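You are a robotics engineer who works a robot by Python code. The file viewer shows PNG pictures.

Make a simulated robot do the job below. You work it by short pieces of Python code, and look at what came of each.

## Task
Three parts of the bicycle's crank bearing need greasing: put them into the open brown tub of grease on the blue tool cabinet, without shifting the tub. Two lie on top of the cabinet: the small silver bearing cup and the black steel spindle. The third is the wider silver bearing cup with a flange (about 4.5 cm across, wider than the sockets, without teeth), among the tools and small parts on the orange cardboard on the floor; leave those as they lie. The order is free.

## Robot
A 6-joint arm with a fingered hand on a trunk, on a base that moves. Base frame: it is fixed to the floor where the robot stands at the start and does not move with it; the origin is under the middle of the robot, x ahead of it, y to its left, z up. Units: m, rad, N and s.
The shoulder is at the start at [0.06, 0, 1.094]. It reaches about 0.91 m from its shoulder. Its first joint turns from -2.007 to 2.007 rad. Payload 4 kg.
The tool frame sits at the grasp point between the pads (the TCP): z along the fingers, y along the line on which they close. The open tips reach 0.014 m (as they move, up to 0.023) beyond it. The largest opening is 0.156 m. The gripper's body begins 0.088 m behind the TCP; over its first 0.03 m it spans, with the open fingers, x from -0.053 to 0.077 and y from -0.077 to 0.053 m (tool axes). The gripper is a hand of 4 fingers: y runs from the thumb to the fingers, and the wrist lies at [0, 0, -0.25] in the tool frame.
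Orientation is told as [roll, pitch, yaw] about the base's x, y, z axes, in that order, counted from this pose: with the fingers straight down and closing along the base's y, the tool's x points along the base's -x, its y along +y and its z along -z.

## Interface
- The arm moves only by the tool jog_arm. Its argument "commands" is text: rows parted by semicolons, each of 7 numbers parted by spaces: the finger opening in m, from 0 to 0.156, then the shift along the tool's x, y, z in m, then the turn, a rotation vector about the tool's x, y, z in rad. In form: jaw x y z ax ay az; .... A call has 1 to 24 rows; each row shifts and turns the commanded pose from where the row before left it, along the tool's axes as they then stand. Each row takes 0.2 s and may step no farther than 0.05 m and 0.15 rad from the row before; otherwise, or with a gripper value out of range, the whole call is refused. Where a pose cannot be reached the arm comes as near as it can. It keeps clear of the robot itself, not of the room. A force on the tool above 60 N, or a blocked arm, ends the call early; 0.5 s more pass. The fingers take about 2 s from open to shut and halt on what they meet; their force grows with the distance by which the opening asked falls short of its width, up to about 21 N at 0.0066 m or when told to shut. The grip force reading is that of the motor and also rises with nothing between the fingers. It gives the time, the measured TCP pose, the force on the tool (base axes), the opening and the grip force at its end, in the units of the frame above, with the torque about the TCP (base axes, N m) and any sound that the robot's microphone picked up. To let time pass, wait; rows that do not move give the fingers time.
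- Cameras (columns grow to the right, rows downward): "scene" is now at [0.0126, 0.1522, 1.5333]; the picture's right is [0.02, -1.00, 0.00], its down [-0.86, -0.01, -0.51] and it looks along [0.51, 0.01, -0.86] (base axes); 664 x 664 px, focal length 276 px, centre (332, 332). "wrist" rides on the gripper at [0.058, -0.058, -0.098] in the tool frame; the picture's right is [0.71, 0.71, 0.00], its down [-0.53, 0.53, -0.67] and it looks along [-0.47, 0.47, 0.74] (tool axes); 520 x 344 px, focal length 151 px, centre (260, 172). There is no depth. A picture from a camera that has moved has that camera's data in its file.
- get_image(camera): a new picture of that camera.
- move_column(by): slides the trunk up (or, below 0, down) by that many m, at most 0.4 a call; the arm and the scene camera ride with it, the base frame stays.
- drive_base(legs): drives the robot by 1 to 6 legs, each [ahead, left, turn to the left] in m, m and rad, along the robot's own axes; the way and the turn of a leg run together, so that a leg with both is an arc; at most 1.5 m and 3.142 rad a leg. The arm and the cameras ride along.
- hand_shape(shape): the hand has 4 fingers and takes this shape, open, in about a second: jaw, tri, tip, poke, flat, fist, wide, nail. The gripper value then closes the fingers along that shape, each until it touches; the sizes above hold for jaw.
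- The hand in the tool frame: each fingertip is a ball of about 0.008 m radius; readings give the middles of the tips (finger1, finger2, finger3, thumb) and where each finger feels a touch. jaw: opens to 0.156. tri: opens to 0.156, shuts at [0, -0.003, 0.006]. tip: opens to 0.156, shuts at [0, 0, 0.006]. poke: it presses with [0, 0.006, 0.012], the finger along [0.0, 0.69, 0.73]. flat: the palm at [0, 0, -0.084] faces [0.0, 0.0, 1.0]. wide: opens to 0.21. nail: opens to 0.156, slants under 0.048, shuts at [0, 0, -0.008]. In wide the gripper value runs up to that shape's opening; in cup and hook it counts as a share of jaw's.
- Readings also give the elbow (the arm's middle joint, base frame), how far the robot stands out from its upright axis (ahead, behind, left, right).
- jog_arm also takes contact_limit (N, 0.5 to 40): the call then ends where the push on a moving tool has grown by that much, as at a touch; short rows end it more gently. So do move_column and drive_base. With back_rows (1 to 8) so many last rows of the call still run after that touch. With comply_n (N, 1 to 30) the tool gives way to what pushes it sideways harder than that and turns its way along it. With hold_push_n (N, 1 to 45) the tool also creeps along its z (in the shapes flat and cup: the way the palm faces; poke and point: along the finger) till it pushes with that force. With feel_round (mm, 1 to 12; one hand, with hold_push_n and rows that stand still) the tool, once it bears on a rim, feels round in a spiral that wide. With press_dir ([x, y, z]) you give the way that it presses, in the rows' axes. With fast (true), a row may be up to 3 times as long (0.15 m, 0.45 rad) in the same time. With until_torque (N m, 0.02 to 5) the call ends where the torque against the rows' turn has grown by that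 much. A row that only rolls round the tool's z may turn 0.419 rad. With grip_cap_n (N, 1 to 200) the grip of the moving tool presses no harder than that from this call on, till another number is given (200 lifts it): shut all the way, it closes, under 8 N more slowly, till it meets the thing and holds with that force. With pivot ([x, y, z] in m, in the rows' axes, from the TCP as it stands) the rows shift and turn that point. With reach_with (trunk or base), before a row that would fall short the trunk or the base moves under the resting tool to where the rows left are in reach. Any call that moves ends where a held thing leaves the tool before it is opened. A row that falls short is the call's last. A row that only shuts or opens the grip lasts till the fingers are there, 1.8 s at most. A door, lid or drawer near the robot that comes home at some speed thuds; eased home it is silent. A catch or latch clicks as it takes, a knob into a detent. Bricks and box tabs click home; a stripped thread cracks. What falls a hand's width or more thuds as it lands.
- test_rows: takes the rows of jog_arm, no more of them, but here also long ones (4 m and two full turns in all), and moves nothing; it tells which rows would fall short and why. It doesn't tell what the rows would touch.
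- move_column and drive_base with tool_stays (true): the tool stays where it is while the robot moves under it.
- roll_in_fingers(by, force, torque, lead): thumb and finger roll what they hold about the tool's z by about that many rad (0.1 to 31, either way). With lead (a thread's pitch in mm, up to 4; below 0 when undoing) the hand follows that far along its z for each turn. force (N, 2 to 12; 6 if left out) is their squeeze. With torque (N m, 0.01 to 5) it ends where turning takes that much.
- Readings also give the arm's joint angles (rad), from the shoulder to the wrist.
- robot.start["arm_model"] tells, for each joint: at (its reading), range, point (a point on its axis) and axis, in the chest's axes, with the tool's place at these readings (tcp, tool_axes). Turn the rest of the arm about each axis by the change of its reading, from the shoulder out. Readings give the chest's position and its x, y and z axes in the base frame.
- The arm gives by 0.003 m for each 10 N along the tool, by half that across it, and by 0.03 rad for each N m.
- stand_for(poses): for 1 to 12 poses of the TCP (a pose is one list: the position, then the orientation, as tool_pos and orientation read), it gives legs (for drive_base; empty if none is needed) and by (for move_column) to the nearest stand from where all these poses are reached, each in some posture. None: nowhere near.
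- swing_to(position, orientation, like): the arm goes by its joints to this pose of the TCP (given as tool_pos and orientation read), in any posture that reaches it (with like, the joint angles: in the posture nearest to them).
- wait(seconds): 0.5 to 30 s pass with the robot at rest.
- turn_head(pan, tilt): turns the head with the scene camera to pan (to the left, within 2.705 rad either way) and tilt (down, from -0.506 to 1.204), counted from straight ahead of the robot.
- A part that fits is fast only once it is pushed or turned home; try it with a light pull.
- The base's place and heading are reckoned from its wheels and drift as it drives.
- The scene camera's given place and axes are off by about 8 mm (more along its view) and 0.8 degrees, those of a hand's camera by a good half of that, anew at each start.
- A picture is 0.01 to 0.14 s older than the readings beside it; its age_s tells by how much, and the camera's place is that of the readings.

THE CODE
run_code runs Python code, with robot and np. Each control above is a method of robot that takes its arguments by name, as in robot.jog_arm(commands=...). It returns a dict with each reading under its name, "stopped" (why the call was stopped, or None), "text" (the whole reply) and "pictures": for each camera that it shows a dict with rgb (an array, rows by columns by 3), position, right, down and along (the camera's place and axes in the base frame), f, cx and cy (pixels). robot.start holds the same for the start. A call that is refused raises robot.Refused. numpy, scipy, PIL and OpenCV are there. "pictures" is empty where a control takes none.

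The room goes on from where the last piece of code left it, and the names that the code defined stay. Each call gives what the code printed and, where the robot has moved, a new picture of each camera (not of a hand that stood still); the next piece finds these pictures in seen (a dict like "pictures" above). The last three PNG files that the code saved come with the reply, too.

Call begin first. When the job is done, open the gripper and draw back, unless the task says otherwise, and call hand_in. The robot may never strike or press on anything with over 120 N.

Request:
begin()

```text
The code runs in /workdir/runs/start0.
t: 0.0
tool_pos: [0.4668, -0.0016, 1.3178]
orientation: [0.0, 0.0, 0.0]
contact_force: [0.1, 0.2, 0.1]
wrist_torque: [0.03, 0.01, 0.04]
width: 0.1559
grip_force: 0.1
shape: jaw
fingertips: [[0.0863, 0.0, 0.0058], [-0.0001, 0.0857, 0.006], [-0.0862, -0.0004, 0.0067], [0.0001, -0.0859, 0.0061]]
joint angles: [0.005, 0.227, 0.0, 0.911, 0.0, 2.004, -1.576]
elbow: [0.166, -0.0027, 1.3875]
trunk travel left (down, up): [-0.649, 0.341]
robot x, y, heading: [-0.0017, 0.0001, -0.003]
stands out: [0.562, 0.321, 0.372, 0.372]
chest position: [0.0003, -0.0002, 1.0932]
chest axes: [[1.0, 0.0, 0.0], [0.0, 1.0, 0.0], [0.0, 0.0, 1.0]]
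head pan, tilt: [0.017, 1.037]
at 0 s; pictures: scene, wrist
```

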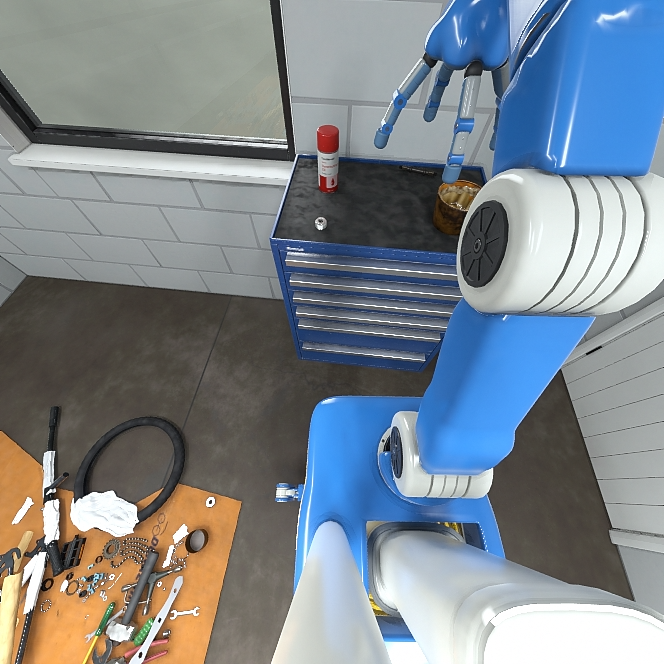

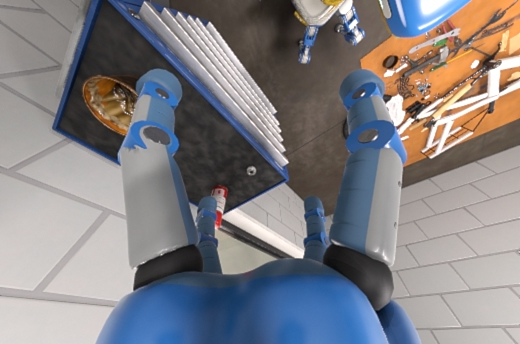

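```python
import json
from PIL import Image
print({k:(v if k not in('pictures',) else None) for k,v in robot.start.items() if k!='text'})
P=robot.start['pictures']
for k,v in P.items(): print(k,{a:b for a,b in v.items() if a!='rgb'})
def crop(p,x0,y0,x1,y1,s,name):
    im=Image.fromarray(p['rgb']).crop((x0,y0,x1,y1)).resize((int((x1-x0)*s),int((y1-y0)*s)),Image.BICUBIC); im.save(name)
crop(P['scene'],260,110,520,280,4,'a.png')
crop(P['scene'],0,400,260,664,4,'b.png')
```

```text
{'stopped': None, 't': 0.0, 'tool_pos': [0.4668, -0.0016, 1.3178], 'orientation': [0.0, 0.0, 0.0], 'contact_force': [0.1, 0.2, 0.1], 'wrist_torque': [0.03, 0.01, 0.04], 'width': 0.1559, 'grip_force': 0.1, 'shape': 'jaw', 'fingertips': [[0.0863, 0.0, 0.0058], [-0.0001, 0.0857, 0.006], [-0.0862, -0.0004, 0.0067], [0.0001, -0.0859, 0.0061]], 'joint angles': [0.005, 0.227, 0.0, 0.911, 0.0, 2.004, -1.576], 'elbow': [0.166, -0.0027, 1.3875], 'trunk travel left (down, up)': [-0.649, 0.341], 'robot x, y, heading': [-0.0017, 0.0001, -0.003], 'stands out': [0.562, 0.321, 0.372, 0.372], 'chest position': [0.0003, -0.0002, 1.0932], 'chest axes': [[1.0, 0.0, 0.0], [0.0, 1.0, 0.0], [0.0, 0.0, 1.0]], 'head pan, tilt': [0.017, 1.037], 'pictures': None, 'arm_model': {'at': [0.00471, 0.22724, 0.0, 0.91054, -0.00017, 2.00381, -1.57551], 'range': [[-1.95477, 1.95477], [-0.31416, 2.70526], [0.0, 0.0], [0.03491, 2.56563], [-2.86234, 2.86234], [-2.00713, 2.00713], [-3.00197, 3.00197]], 'point': [[0.06, 0.0, -0.1], [0.06, 0.0, 0.0], [0.081, -0.0001, 0.0907], [0.1655, -0.0005, 0.294], [0.2518, -0.0009, 0.3741], [0.4677, -0.0019, 0.4739], [0.4677, -0.0019, 0.4039]], 'axis': [[0.0, 0.0, -1.0], [0.0047, 1.0, 0.0], [0.0, 0.0, 0.0], [0.0047, 1.0, 0.0], [0.9077, -0.0043, 0.4197], [0.0047, 1.0, -0.0001], [0.0, -0.0001, -1.0]],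 'slides': [False, False, False, False, False, False, False], 'tcp': [0.4677, -0.0019, 0.2236], 'tool_axes': [[-1.0, 0.0001, 0.0], [0.0001, 1.0, -0.0001], [0.0, -0.0001, -1.0]]}}
scene {'position': array([0.0126, 0.1522, 1.5333]), 'right': array([ 0.0171, -0.9999,  0.    ]), 'down': array([-0.8606, -0.0147, -0.509 ]), 'along': array([ 0.509 ,  0.0087, -0.8607]), 'f': 275.5, 'cx': 332.0, 'cy': 332.0, 'age_s': 0.026}
wrist {'position': array([ 0.4096, -0.0597,  1.4161]), 'right': array([-0.7072,  0.707 , -0.0016]), 'down': array([0.5253, 0.527 , 0.668 ]), 'along': array([ 0.4731,  0.4716, -0.7442]), 'f': 150.9, 'cx': 260.0, 'cy': 172.0, 'age_s': 0.03}
at 0 s; pictures: a.png, b.png
```

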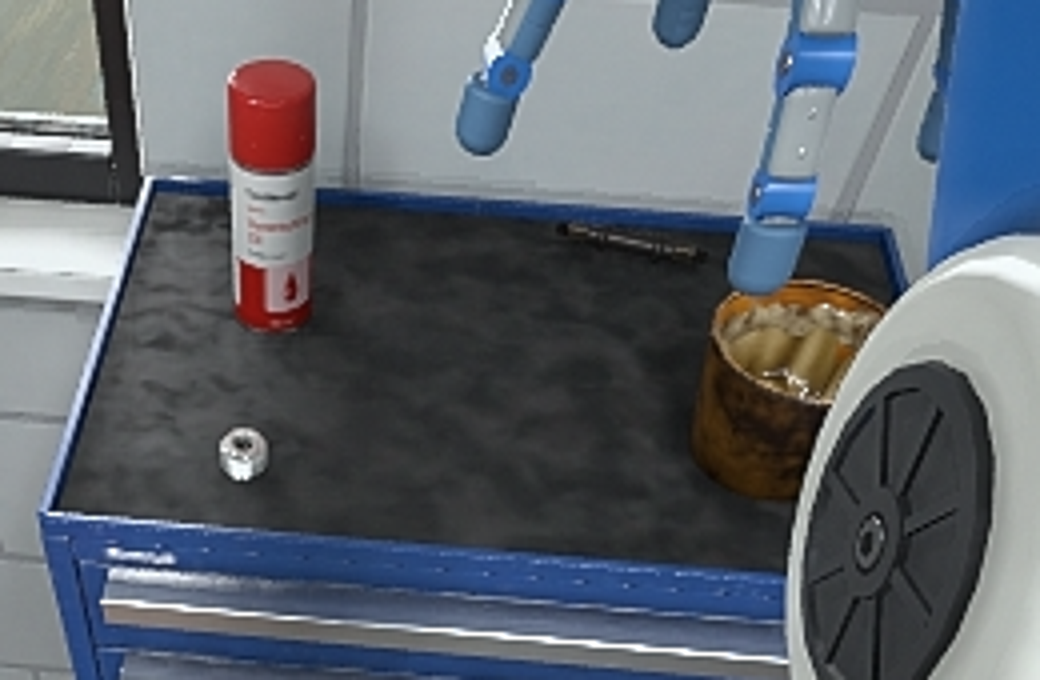

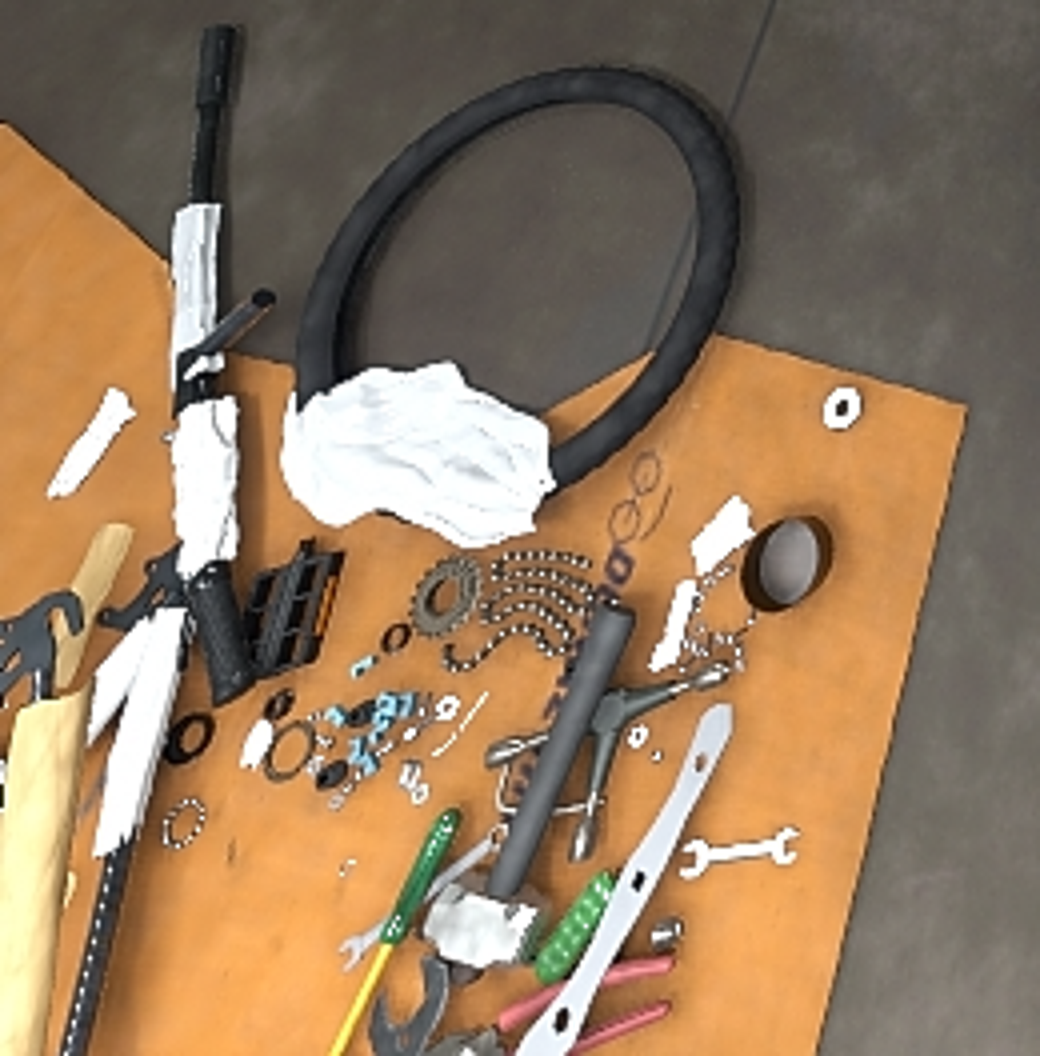

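```python
from scipy.spatial.transform import Rotation as Rot
def ray(p,u,v):
    d=p['along']+p['right']*(u-p['cx'])/p['f']+p['down']*(v-p['cy'])/p['f']
    return np.array(p['position']),d/np.linalg.norm(d)
def onz(p,u,v,z):
    o,d=ray(p,u,v); return o+d*(z-o[2])/d[2]
def tri(*obs):
    A=np.zeros((3,3));b=np.zeros(3);rs=[ray(*o) for o in obs]
    for o,d in rs:
        M=np.eye(3)-np.outer(d,d);A+=M;b+=M@o
    x=np.linalg.solve(A,b)
    return x,[float(np.linalg.norm(np.cross(x-o,d))) for o,d in rs]
def proj(p,X):
    d=np.array(X)-p['position']; z=d@p['along']
    return np.array([p['cx']+p['f']*(d@p['right'])/z,p['cy']+p['f']*(d@p['down'])/z])
np.set_printoptions(precision=4,suppress=True)
print('cup',tri((P['scene'],321,223.3),(P['wrist'],251.5,171)))
print('corner',tri((P['scene'],270.5,238),(P['wrist'],288,181)))
print('floor cup',onz(P['scene'],210.5,502,0.01))
for uv in [(242,501),(179,484),(205,662),(301,358),(423,371),(282,298),(561,372),(630,590)]: print(uv,onz(P['scene'],*uv,0))
crop(P['wrist'],40,0,320,240,4,'a.png')
r=robot.turn_head(pan=1.5,tilt=1.1); print(r['text'])
```

```text
cup (array([0.7092, 0.1934, 0.9846]), [0.006406930835922725, 0.006406930835922847])
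corner (array([0.644 , 0.3371, 0.9833]), [0.006210101791119426, 0.006210101791119461])
floor cup [-0.0258  0.7235  0.01  ]
(242, 501) [-0.0194  0.5788  0.    ]
(179, 484) [0.0458 0.8989 0.    ]
(205, 662) [-0.5398  0.6236  0.    ]
(301, 358) [0.7311 0.3544 0.    ]
(423, 371) [ 0.6583 -0.3798  0.    ]
(282, 298) [1.1889 0.5211 0.    ]
(561, 372) [ 0.666  -1.2006  0.    ]
(630, 590) [-0.3066 -1.0936  0.    ]
t: 2.0
tool_pos: [0.4668, -0.0016, 1.3178]
orientation: [0.0, 0.0, 0.0]
contact_force: [0.9, 0.9, -0.1]
wrist_torque: [0.01, -0.01, 0.03]
width: 0.1559
grip_force: 0.1
shape: jaw
fingertips: [[0.0863, 0.0, 0.0058], [-0.0001, 0.0857, 0.006], [-0.0862, -0.0004, 0.0067], [0.0001, -0.0859, 0.0061]]
joint angles: [0.005, 0.227, 0.0, 0.911, 0.0, 2.004, -1.576]
elbow: [0.166, -0.0027, 1.3875]
trunk travel left (down, up): [-0.649, 0.341]
robot x, y, heading: [-0.0017, 0.0001, -0.003]
stands out: [0.562, 0.321, 0.39, 0.372]
chest position: [0.0003, -0.0002, 1.0932]
chest axes: [[1.0, 0.0, 0.0], [0.0, 1.0, 0.0], [0.0, 0.0, 1.0]]
head pan, tilt: [1.501, 1.1]
at 2 s; pictures: scene, wrist, a.png
```

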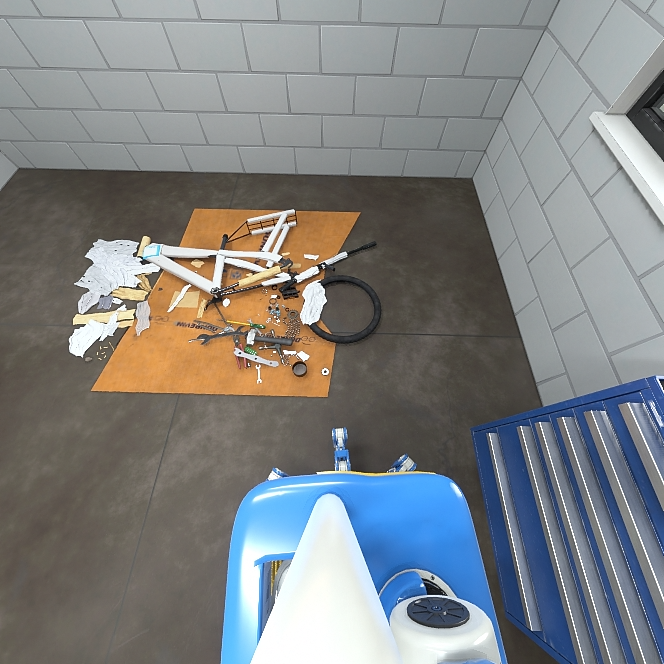

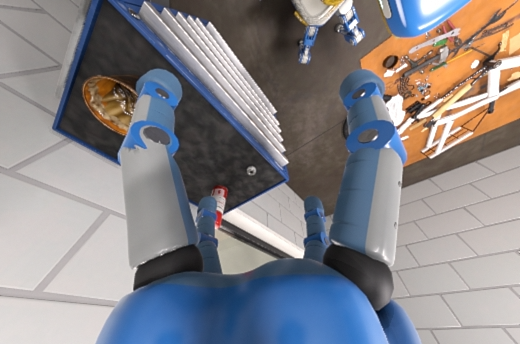

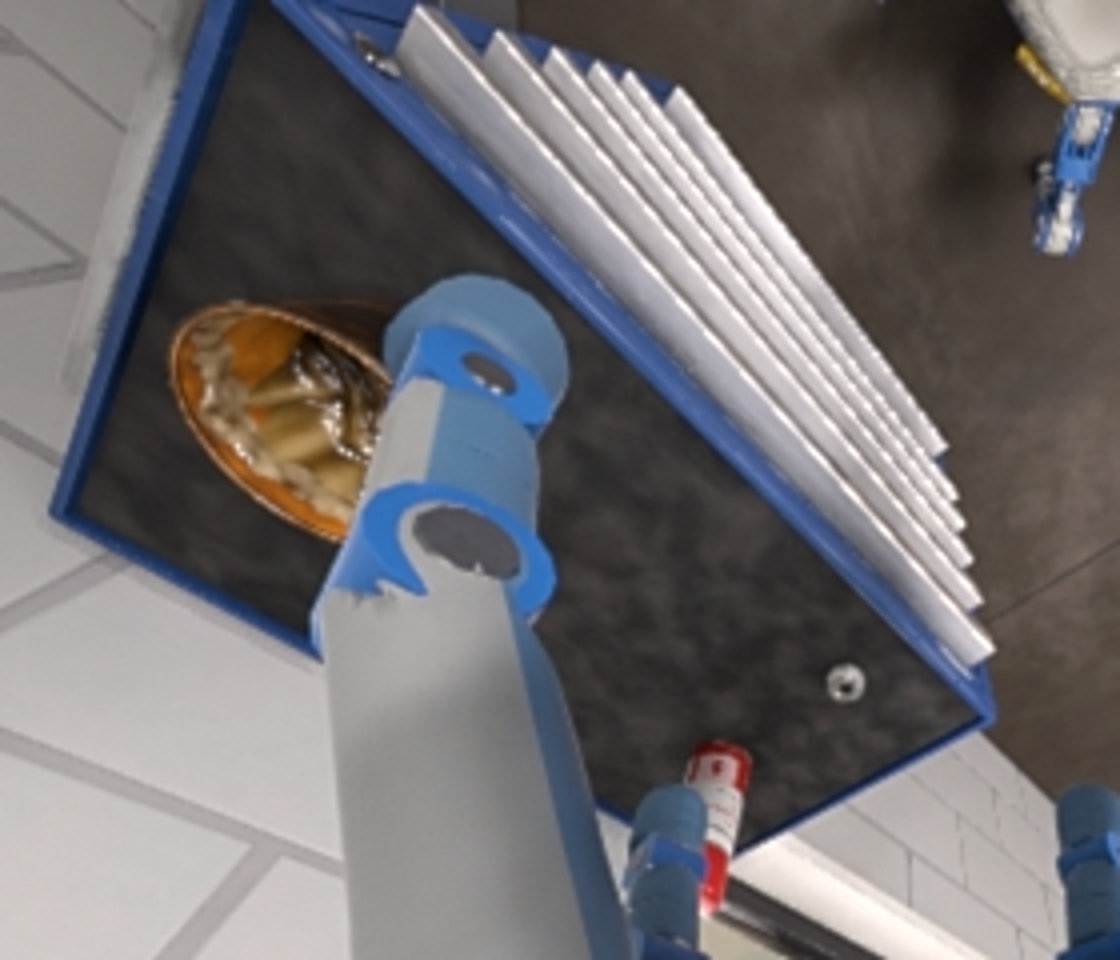

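```python
S1=seen['scene']
crop(S1,180,270,360,400,6,'a.png')
print(onz(S1,325.3,371.5,0.01), tri((S1,325.3,371.5),(P['scene'],210.5,502)))
for uv in [(327,397),(91,391),(361,212),(473,430),(505,612)]: print(uv,onz(S1,*uv,0))
for n,uv in dict(fl=(270.5,238),bl=(297,154.5),br=(482,167),can=(329,189),sp0=(399.5,167.5),sp1=(436,174),tubbase_front=(455,234),cup=(321,225)).items():
    print(n,onz(P['scene'],*uv,0.97))
print('br',tri((P['scene'],482.5,167),(P['wrist'],53,128.5)))
```

```text
[-0.0573  0.7396  0.01  ] (array([-0.0523,  1.0243, -0.8055]), [0.007671507229833673, 0.007671507229833483])
(327, 397) [-0.0566  0.5943  0.    ]
(91, 391) [-1.3768  0.7212  0.    ]
(361, 212) [0.3073 2.0575 0.    ]
(473, 430) [0.7005 0.3661 0.    ]
(505, 612) [ 0.6169 -0.3392  0.    ]
fl [0.6676 0.3465 0.97  ]
bl [1.1347 0.3057 0.97  ]
br [ 1.0602 -0.3818  0.97  ]
can [0.9149 0.1779 0.97  ]
sp0 [ 1.0517 -0.078   0.97  ]
sp1 [ 1.0119 -0.2047  0.97  ]
tubbase_front [ 0.6945 -0.2063  0.97  ]
cup [0.7284 0.1984 0.97  ]
br (array([ 0.9352, -0.3219,  1.0366]), [0.002039835710230367, 0.0020398357102300894])
at 2 s; pictures: a.png
```

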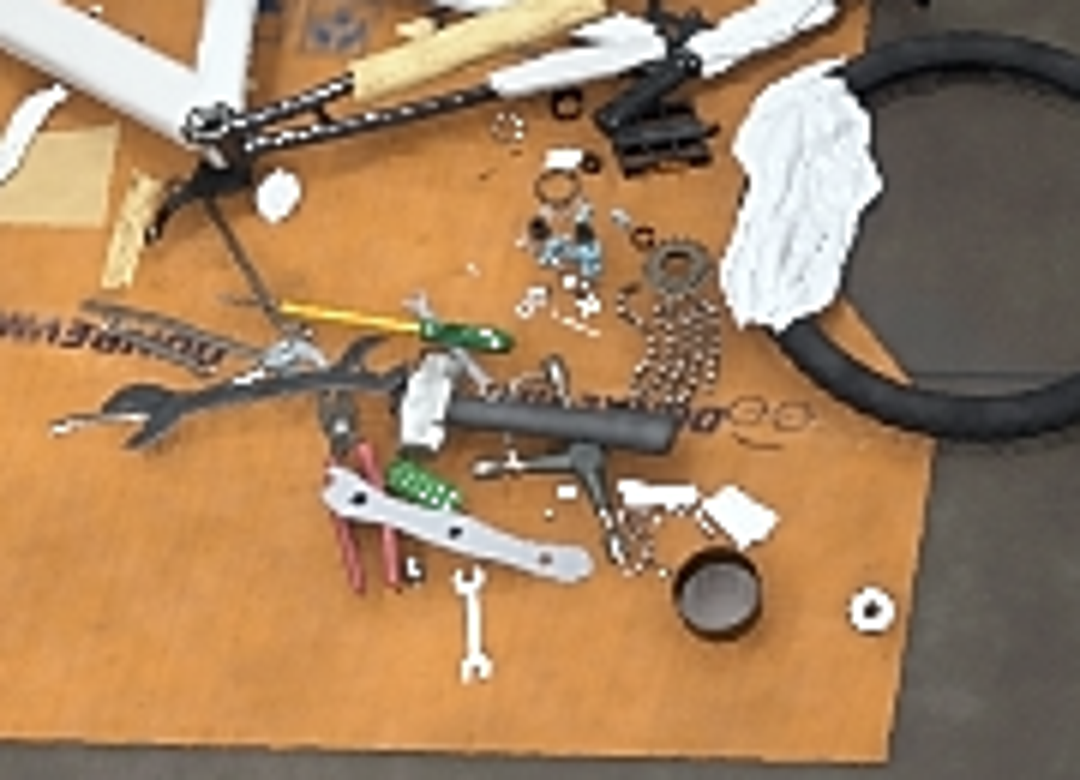

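```python
R0=np.diag([-1.,1,-1])
def Rof(o): return Rot.from_euler('xyz',o).as_matrix()@R0
def oof(R): return Rot.from_matrix(R@R0.T).as_euler('xyz')
st={}
def upd(r):
    global last
    last=r; return r
def brief(r):
    ks=['t','stopped','tool_pos','orientation','contact_force','wrist_torque','width','grip_force','joint angles','robot x, y, heading','chest position']
    print({k:r.get(k) for k in ks})
    for k in r:
        if k not in ks+['text','pictures','shape','fingertips','elbow','trunk travel left (down, up)','stands out','chest axes','head pan, tilt']: print('  ',k,r[k])
def rows_to(p0,R_0,p1,R_1,jaw,step=0.04,astep=0.12):
    rv=Rot.from_matrix(R_0.T@R_1).as_rotvec()
    n=int(max(1,np.ceil(np.linalg.norm(p1-p0)/step),np.ceil(np.linalg.norm(rv)/astep)))
    rows=[];Rc=R_0.copy()
    for i in range(n):
        d=Rc.T@(p1-p0)/n
        rows.append([jaw,*d,*(rv/n)])
        Rc=Rc@Rot.from_rotvec(rv/n).as_matrix()
    return rows
def fmt(rows): return '; '.join(' '.join('%.5f'%x for x in r) for r in rows)
JAW=0.156
def goto(p,o=None,jaw=None,step=0.04,astep=0.12,test=False,quiet=False,**kw):
    global JAW
    if jaw is not None and not test: JAW=jaw
    p0=np.array(last['tool_pos']);R_0=Rof(last['orientation'])
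    R_1=R_0 if o is None else (Rof(o) if np.shape(o)==(3,) else o)
    rows=rows_to(p0,R_0,np.array(p,float),R_1,JAW,step,astep)
    if test:
        t=robot.test_rows(commands=fmt(rows[:24]));print(t['text']);return t
    for i in range(0,len(rows),24):
        r=upd(robot.jog_arm(commands=fmt(rows[i:i+24]),**kw))
        if r['stopped']: break
    if not quiet: brief(r)
    return r
def pic(c):
    return robot.get_image(camera=c)['pictures'][c]
upd(robot.turn_head(pan=0,tilt=0.85))
r=upd(robot.move_column(by=0.2));brief(r)
print(robot.stand_for(poses=[[0.98,-0.13,1.0,0,0,0]])['text'])
print(robot.stand_for(poses=[[0.71,0.19,1.0,0,0,0],[0.75,-0.2,1.15,0,0,0]])['text'])
print(robot.stand_for(poses=[[-0.04,0.73,0.01,0,0,1.57]])['text'])
```

```text
{'t': 7.0, 'stopped': None, 'tool_pos': [0.468, -0.0024, 1.5175], 'orientation': [0.0, 0.0, 0.0], 'contact_force': [-0.3, 0.3, 0.3], 'wrist_torque': [-0.01, 0.0, 0.0], 'width': 0.1559, 'grip_force': 0.0, 'joint angles': [0.005, 0.232, 0.0, 0.899, 0.0, 2.011, -1.576], 'robot x, y, heading': [-0.0017, 0.0001, -0.003], 'chest position': [0.0012, -0.0002, 1.2906]}
legs: None
by: None
legs: [[0.225, 0.075, 0.0]]
by: 0.1
legs: [[0.075, 0.3, 0.0]]
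by: -0.8
at 7 s; pictures: scene, wrist
```

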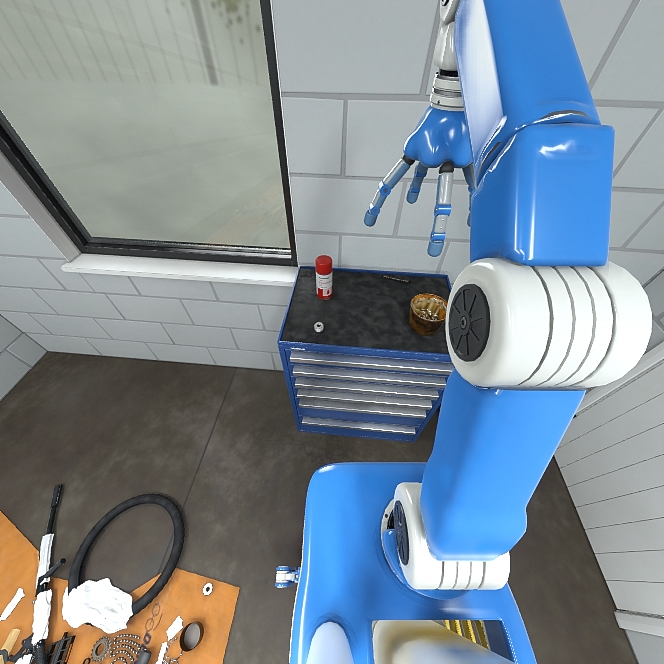

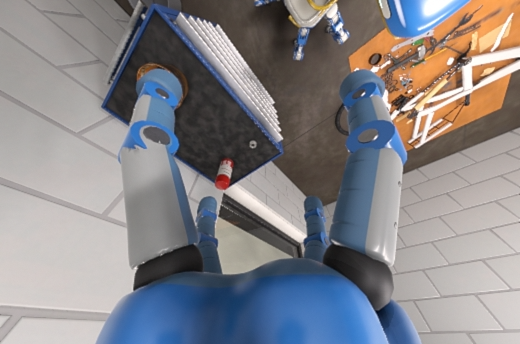

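```python
S2=seen['scene'];W2=seen['wrist'];S0=P['scene'];W0=P['wrist']
crop(S2,270,245,460,365,6,'a.png')
crop(W2,90,0,300,200,5,'b.png')
print('cup',tri((S0,321,223.3),(W0,251.5,171),(S2,319,327.5),(W2,253,144.5)))
print('cup scene',tri((S0,321,223.3),(S2,319,327.5)),tri((W0,251.5,171),(W2,253,144.5)))
print('fl',tri((S0,270.5,238),(W0,288,181),(S2,278.5,342),(W2,283,153)))
print('br',tri((S0,482.5,167),(W0,53,128.5),(S2,447,275),(W2,101,107)))
print('bl',tri((S0,297,154.5),(S2,300,266)))
```

```text
cup (array([0.7119, 0.1947, 0.9836]), [0.005003202922984394, 0.007882838655265153, 0.007424099431941792, 0.0045657978549469465])
cup scene (array([0.7221, 0.1987, 0.9811]), [0.000973939910958543, 0.0009739399109584752]) (array([0.7173, 0.1986, 0.9643]), [0.0002844144524745665, 0.0002844144524746428])
fl (array([0.6424, 0.3367, 0.9847]), [0.0061795654608082515, 0.006363556033515175, 0.006587970789345026, 0.0066359825846211366])
br (array([ 1.0049, -0.356 ,  0.998 ]), [0.001530068247212873, 0.010226241026992931, 0.00986071157418851, 0.002882789433259668])
bl (array([1.1094, 0.3014, 0.9828]), [0.0008673465281899131, 0.0008673465281899069])
at 7 s; pictures: a.png, b.png
```

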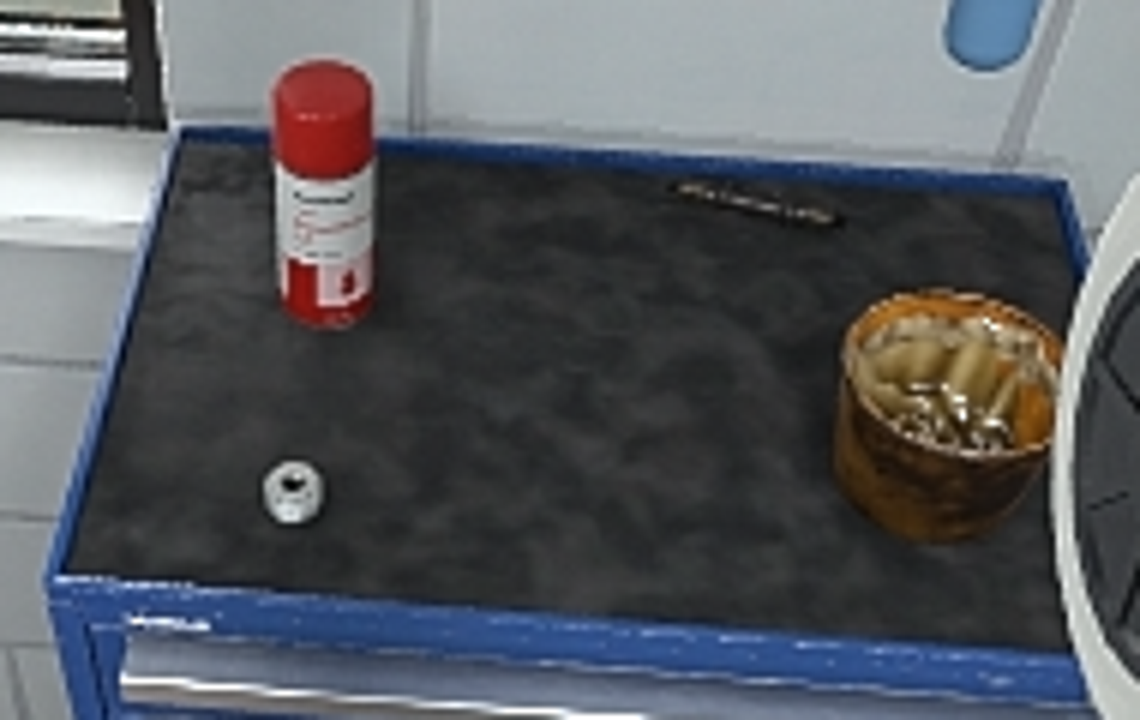

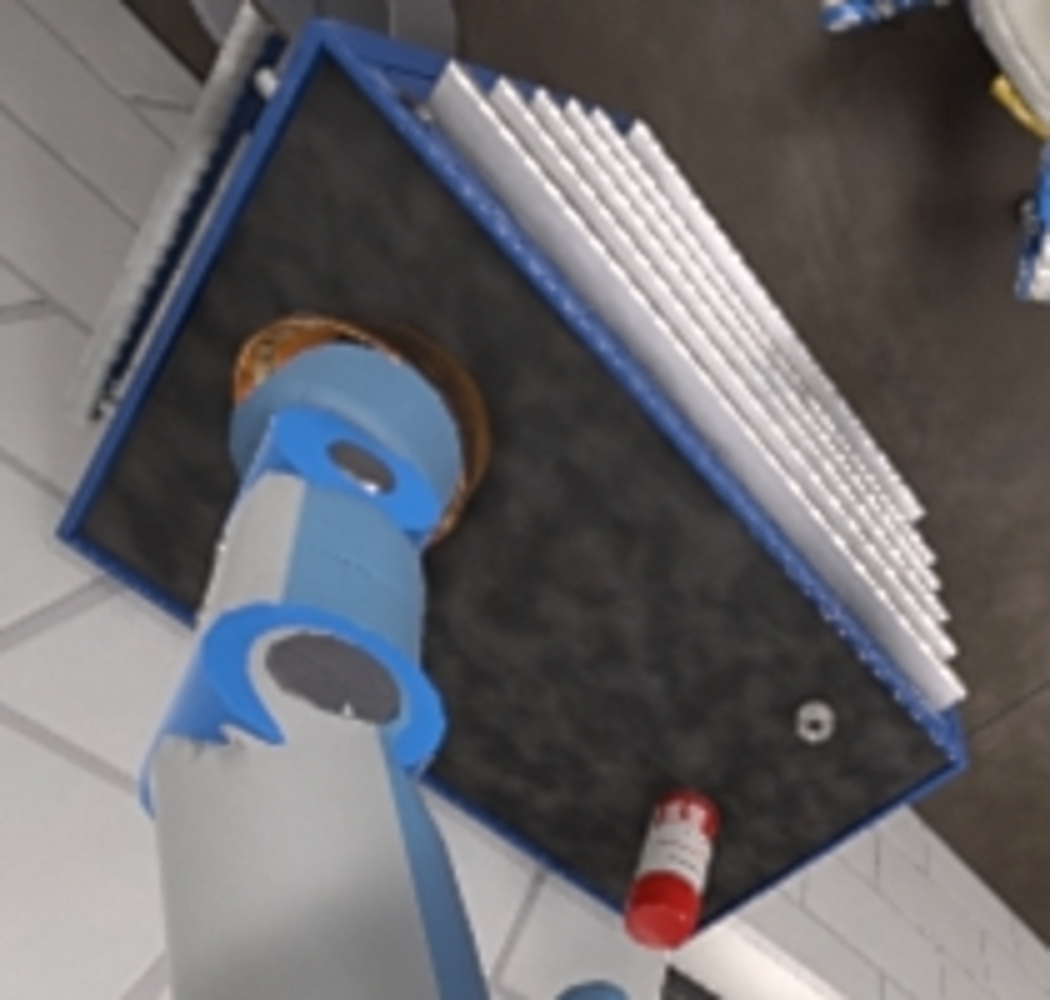

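```python
for uv in [(298,59),(343,42),(256,4)]: print(uv,onz(W2,*uv,0.03),onz(W2,*uv,0.1))
print('fr',onz(W2,154,4.5,0.985),'handle',onz(W2,180,12,0.88),onz(W2,283,139,0.88))
crop(W2,200,0,400,100,5,'a.png')
upd(robot.turn_head(pan=-0.9,tilt=1.0))
for pitch in (0,-0.15,-0.3,-0.45):
    print(pitch,robot.stand_for(poses=[[1.02,-0.14,0.98,0,pitch,0]])['text'])
```

```text
(298, 59) [0.2831 0.265  0.03  ] [0.2887 0.2507 0.1   ]
(343, 42) [-0.0343  0.428   0.03  ] [-0.0147  0.4065  0.1   ]
(256, 4) [ 0.3098 -0.2024  0.03  ] [ 0.3142 -0.1961  0.1   ]
fr [ 0.5739 -0.3185  0.985 ] handle [ 0.557  -0.2935  0.88  ] [0.6157 0.3238 0.88  ]
0 legs: None
by: None
-0.15 legs: None
by: None
-0.3 legs: [[0.3, -0.375, 0.0], [0.0, 0.0, 0.262]]
by: -0.1
-0.45 legs: [[0.3, -0.375, 0.0], [0.0, 0.0, 0.262]]
by: -0.1
at 9 s; pictures: scene, wrist, a.png
```

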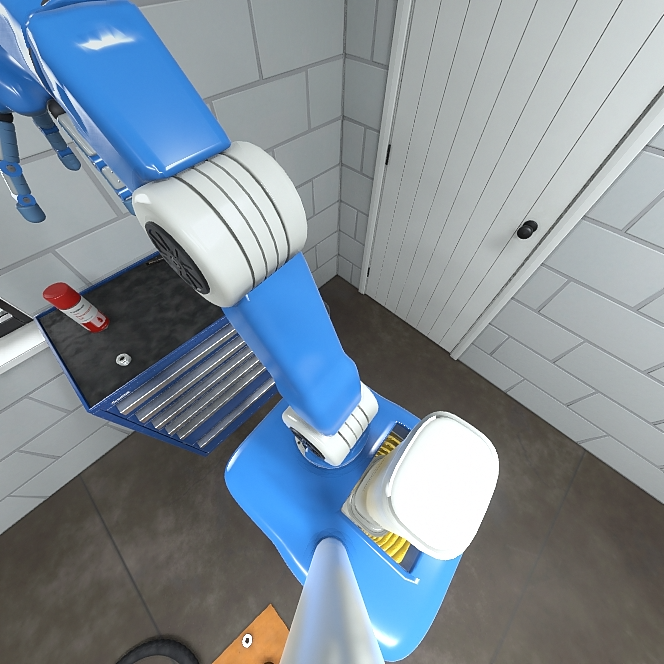

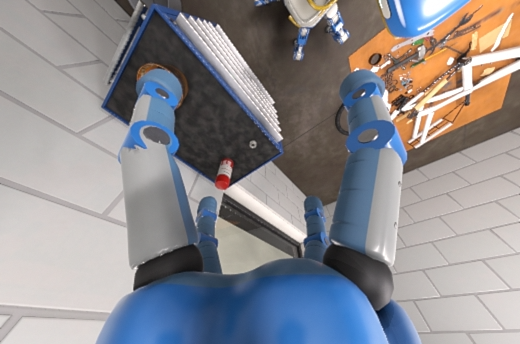

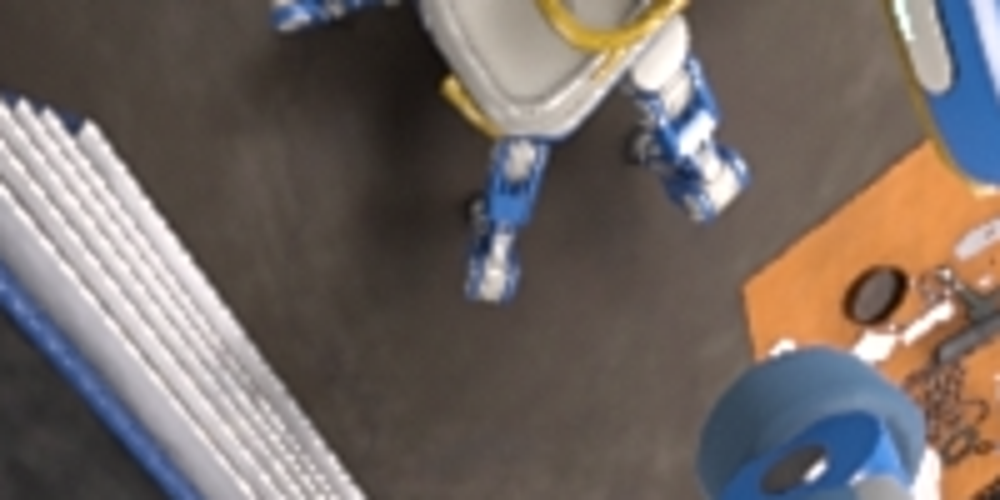

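```python
upd(robot.turn_head(pan=-0.3,tilt=0.9))
goto([0.40,-0.42,1.40],[0,0,-0.8],test=True)
goto([0.40,-0.42,1.40],[0,0,-0.8])
```

```text
every row is in reach
fingertips at the last pose, as now bent (base frame): [[0.34, -0.359, 1.394], [0.462, -0.361, 1.394], [0.46, -0.483, 1.394], [0.338, -0.481, 1.394]]
{'t': 13.6, 'stopped': None, 'tool_pos': [0.4005, -0.4217, 1.4008], 'orientation': [-0.002, 0.001, -0.796], 'contact_force': [-0.2, -0.5, 1.4], 'wrist_torque': [0.04, -0.03, 0.01], 'width': 0.1559, 'grip_force': 0.0, 'joint angles': [0.888, 0.648, 0.0, 0.637, -0.003, 1.857, -1.665], 'robot x, y, heading': [-0.0017, 0.0001, -0.003], 'chest position': [-0.0004, -0.0015, 1.2908]}
   joints allow a turn about the tool's z of [4.538, -1.222]
at 14 s; pictures: scene, wrist
```

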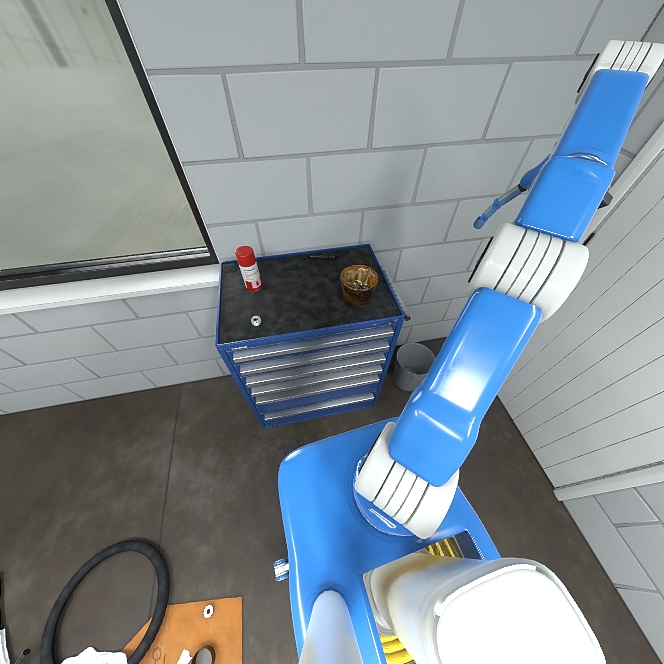

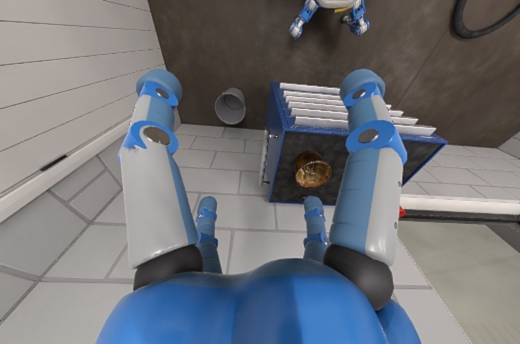

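```python
S3=seen['scene'];W3=seen['wrist']
crop(S3,205,230,425,440,5,'a.png')
crop(W3,240,0,460,220,5,'b.png')
for n,uv in dict(fl=(216,345),bl=(221,263),br=(369,244),fr=(405,316),cup=(256,321.5),sp0=(308,256.5),sp1=(336,257.5)).items(): print(n,onz(S3,*uv,0.98))
for uv in [(263,428),(375,406)]: print(onz(S3,*uv,0),onz(S3,*uv,0.1))
print('fr',tri((S3,405,316),(W3,285,130),(W2,154,4.5)))
```

```text
fl [0.6585 0.3405 0.98  ]
bl [1.1106 0.2987 0.98  ]
br [ 1.0497 -0.3773  0.98  ]
fr [ 0.587  -0.3333  0.98  ]
cup [0.7238 0.1966 0.98  ]
sp0 [ 1.0419 -0.0786  0.98  ]
sp1 [ 0.9974 -0.1969  0.98  ]
[0.7268 0.3635 0.    ] [0.6862 0.3499 0.1   ]
[ 0.6522 -0.3696  0.    ] [ 0.6158 -0.3412  0.1   ]
fr (array([ 0.5776, -0.3267,  0.9823]), [0.00666760593725838, 0.004316844003370756, 0.00699414694633584])
at 14 s; pictures: a.png, b.png
```

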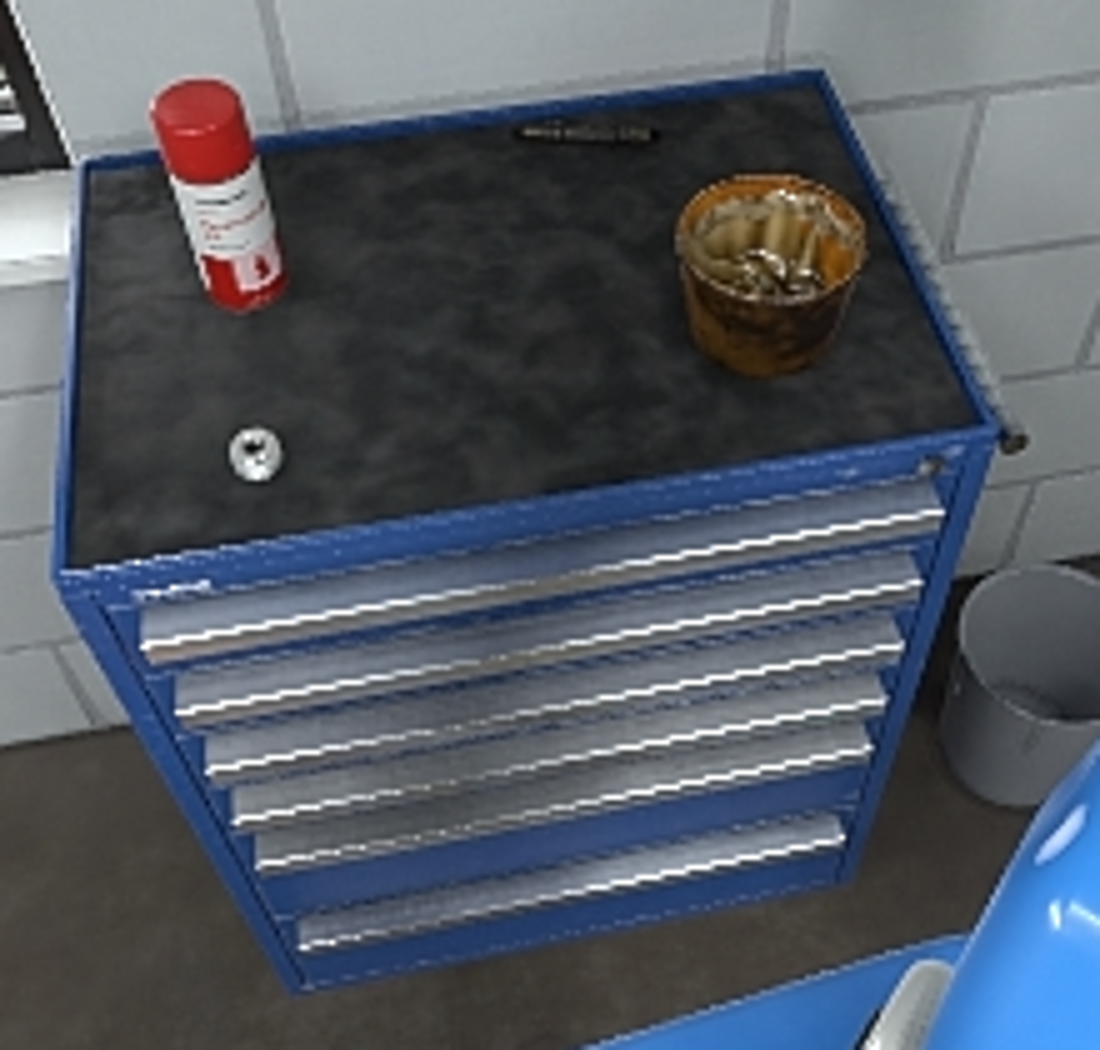

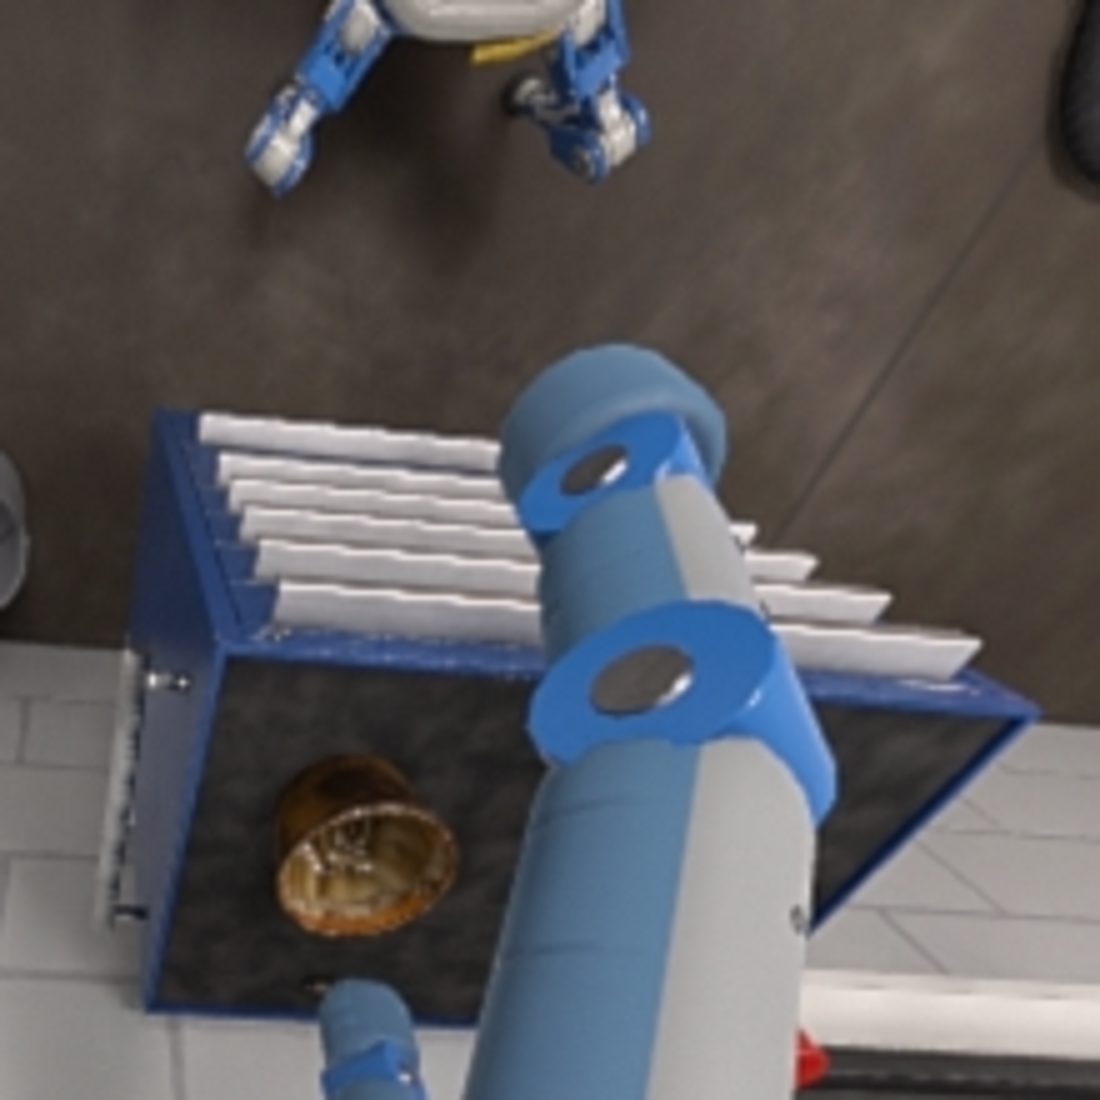

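```python
r=upd(robot.drive_base(legs=[[0.0,-0.06,-0.104],[0.185,0,0]]));brief(r);print(r['stands out'])
upd(robot.turn_head(pan=-0.15,tilt=0.95))
```

```text
{'t': 18.3, 'stopped': None, 'tool_pos': [0.5392, -0.5364, 1.4018], 'orientation': [-0.003, 0.0, -0.902], 'contact_force': [0.3, 0.7, -0.2], 'wrist_torque': [-0.03, 0.02, -0.01], 'width': 0.1559, 'grip_force': 0.0, 'joint angles': [0.89, 0.649, 0.0, 0.632, -0.003, 1.861, -1.658], 'robot x, y, heading': [0.1822, -0.0802, -0.097], 'chest position': [0.1809, -0.0788, 1.2926]}
[0.475, 0.322, 0.372, 0.494]
at 19 s; pictures: scene, wrist
```

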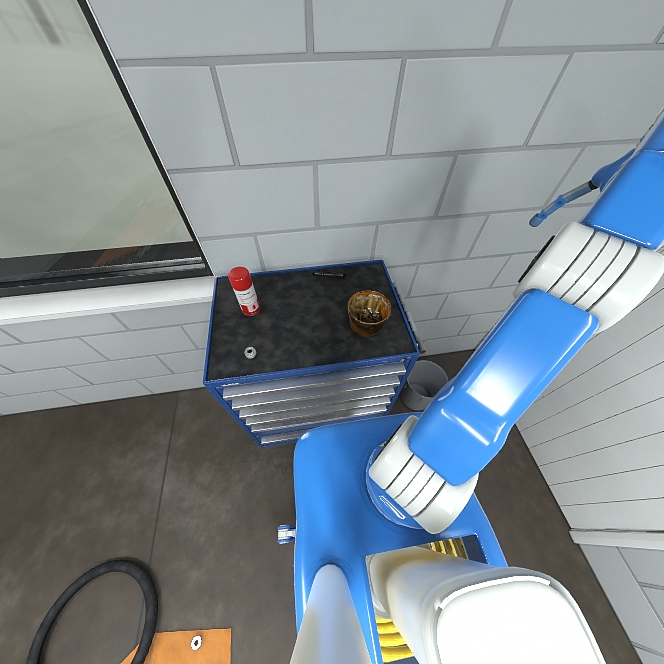

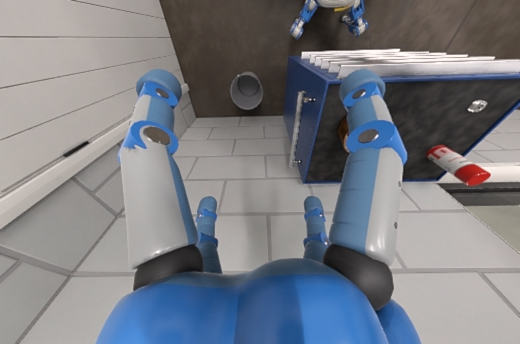

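```python
S4=seen['scene']
goto([0.68,-0.21,1.25],[0,0,-0.785]);Wa=pic('wrist')
goto([0.80,-0.21,1.22],[0,0,-0.785]);Wb=pic('wrist')
crop(Wa,160,20,360,220,5,'a.png');crop(Wb,160,0,360,200,5,'b.png');crop(S4,295,255,415,350,8,'c.png')
```

```text
{'t': 22.7, 'stopped': None, 'tool_pos': [0.6816, -0.21, 1.2508], 'orientation': [-0.001, 0.001, -0.788], 'contact_force': [0.4, 0.3, 0.2], 'wrist_torque': [0.0, 0.01, -0.03], 'width': 0.1559, 'grip_force': 0.1, 'joint angles': [0.176, 0.262, 0.0, 1.644, -0.002, 1.237, -1.056], 'robot x, y, heading': [0.1825, -0.0802, -0.097], 'chest position': [0.1815, -0.0791, 1.2923]}
   joints allow a turn about the tool's z of [4.014, -1.92]
{'t': 24.0, 'stopped': None, 'tool_pos': [0.7974, -0.2073, 1.2197], 'orientation': [-0.003, 0.0, -0.78], 'contact_force': [-0.1, -0.2, -0.3], 'wrist_torque': [0.02, -0.04, 0.01], 'width': 0.1559, 'grip_force': 0.1, 'joint angles': [0.117, 0.682, 0.0, 1.108, -0.003, 1.354, -1.005], 'robot x, y, heading': [0.1824, -0.0802, -0.097], 'chest position': [0.1792, -0.0807, 1.2919]}
   joints allow a turn about the tool's z of [4.014, -1.92]
at 24 s; pictures: scene, wrist, a.png, b.png, c.png
```

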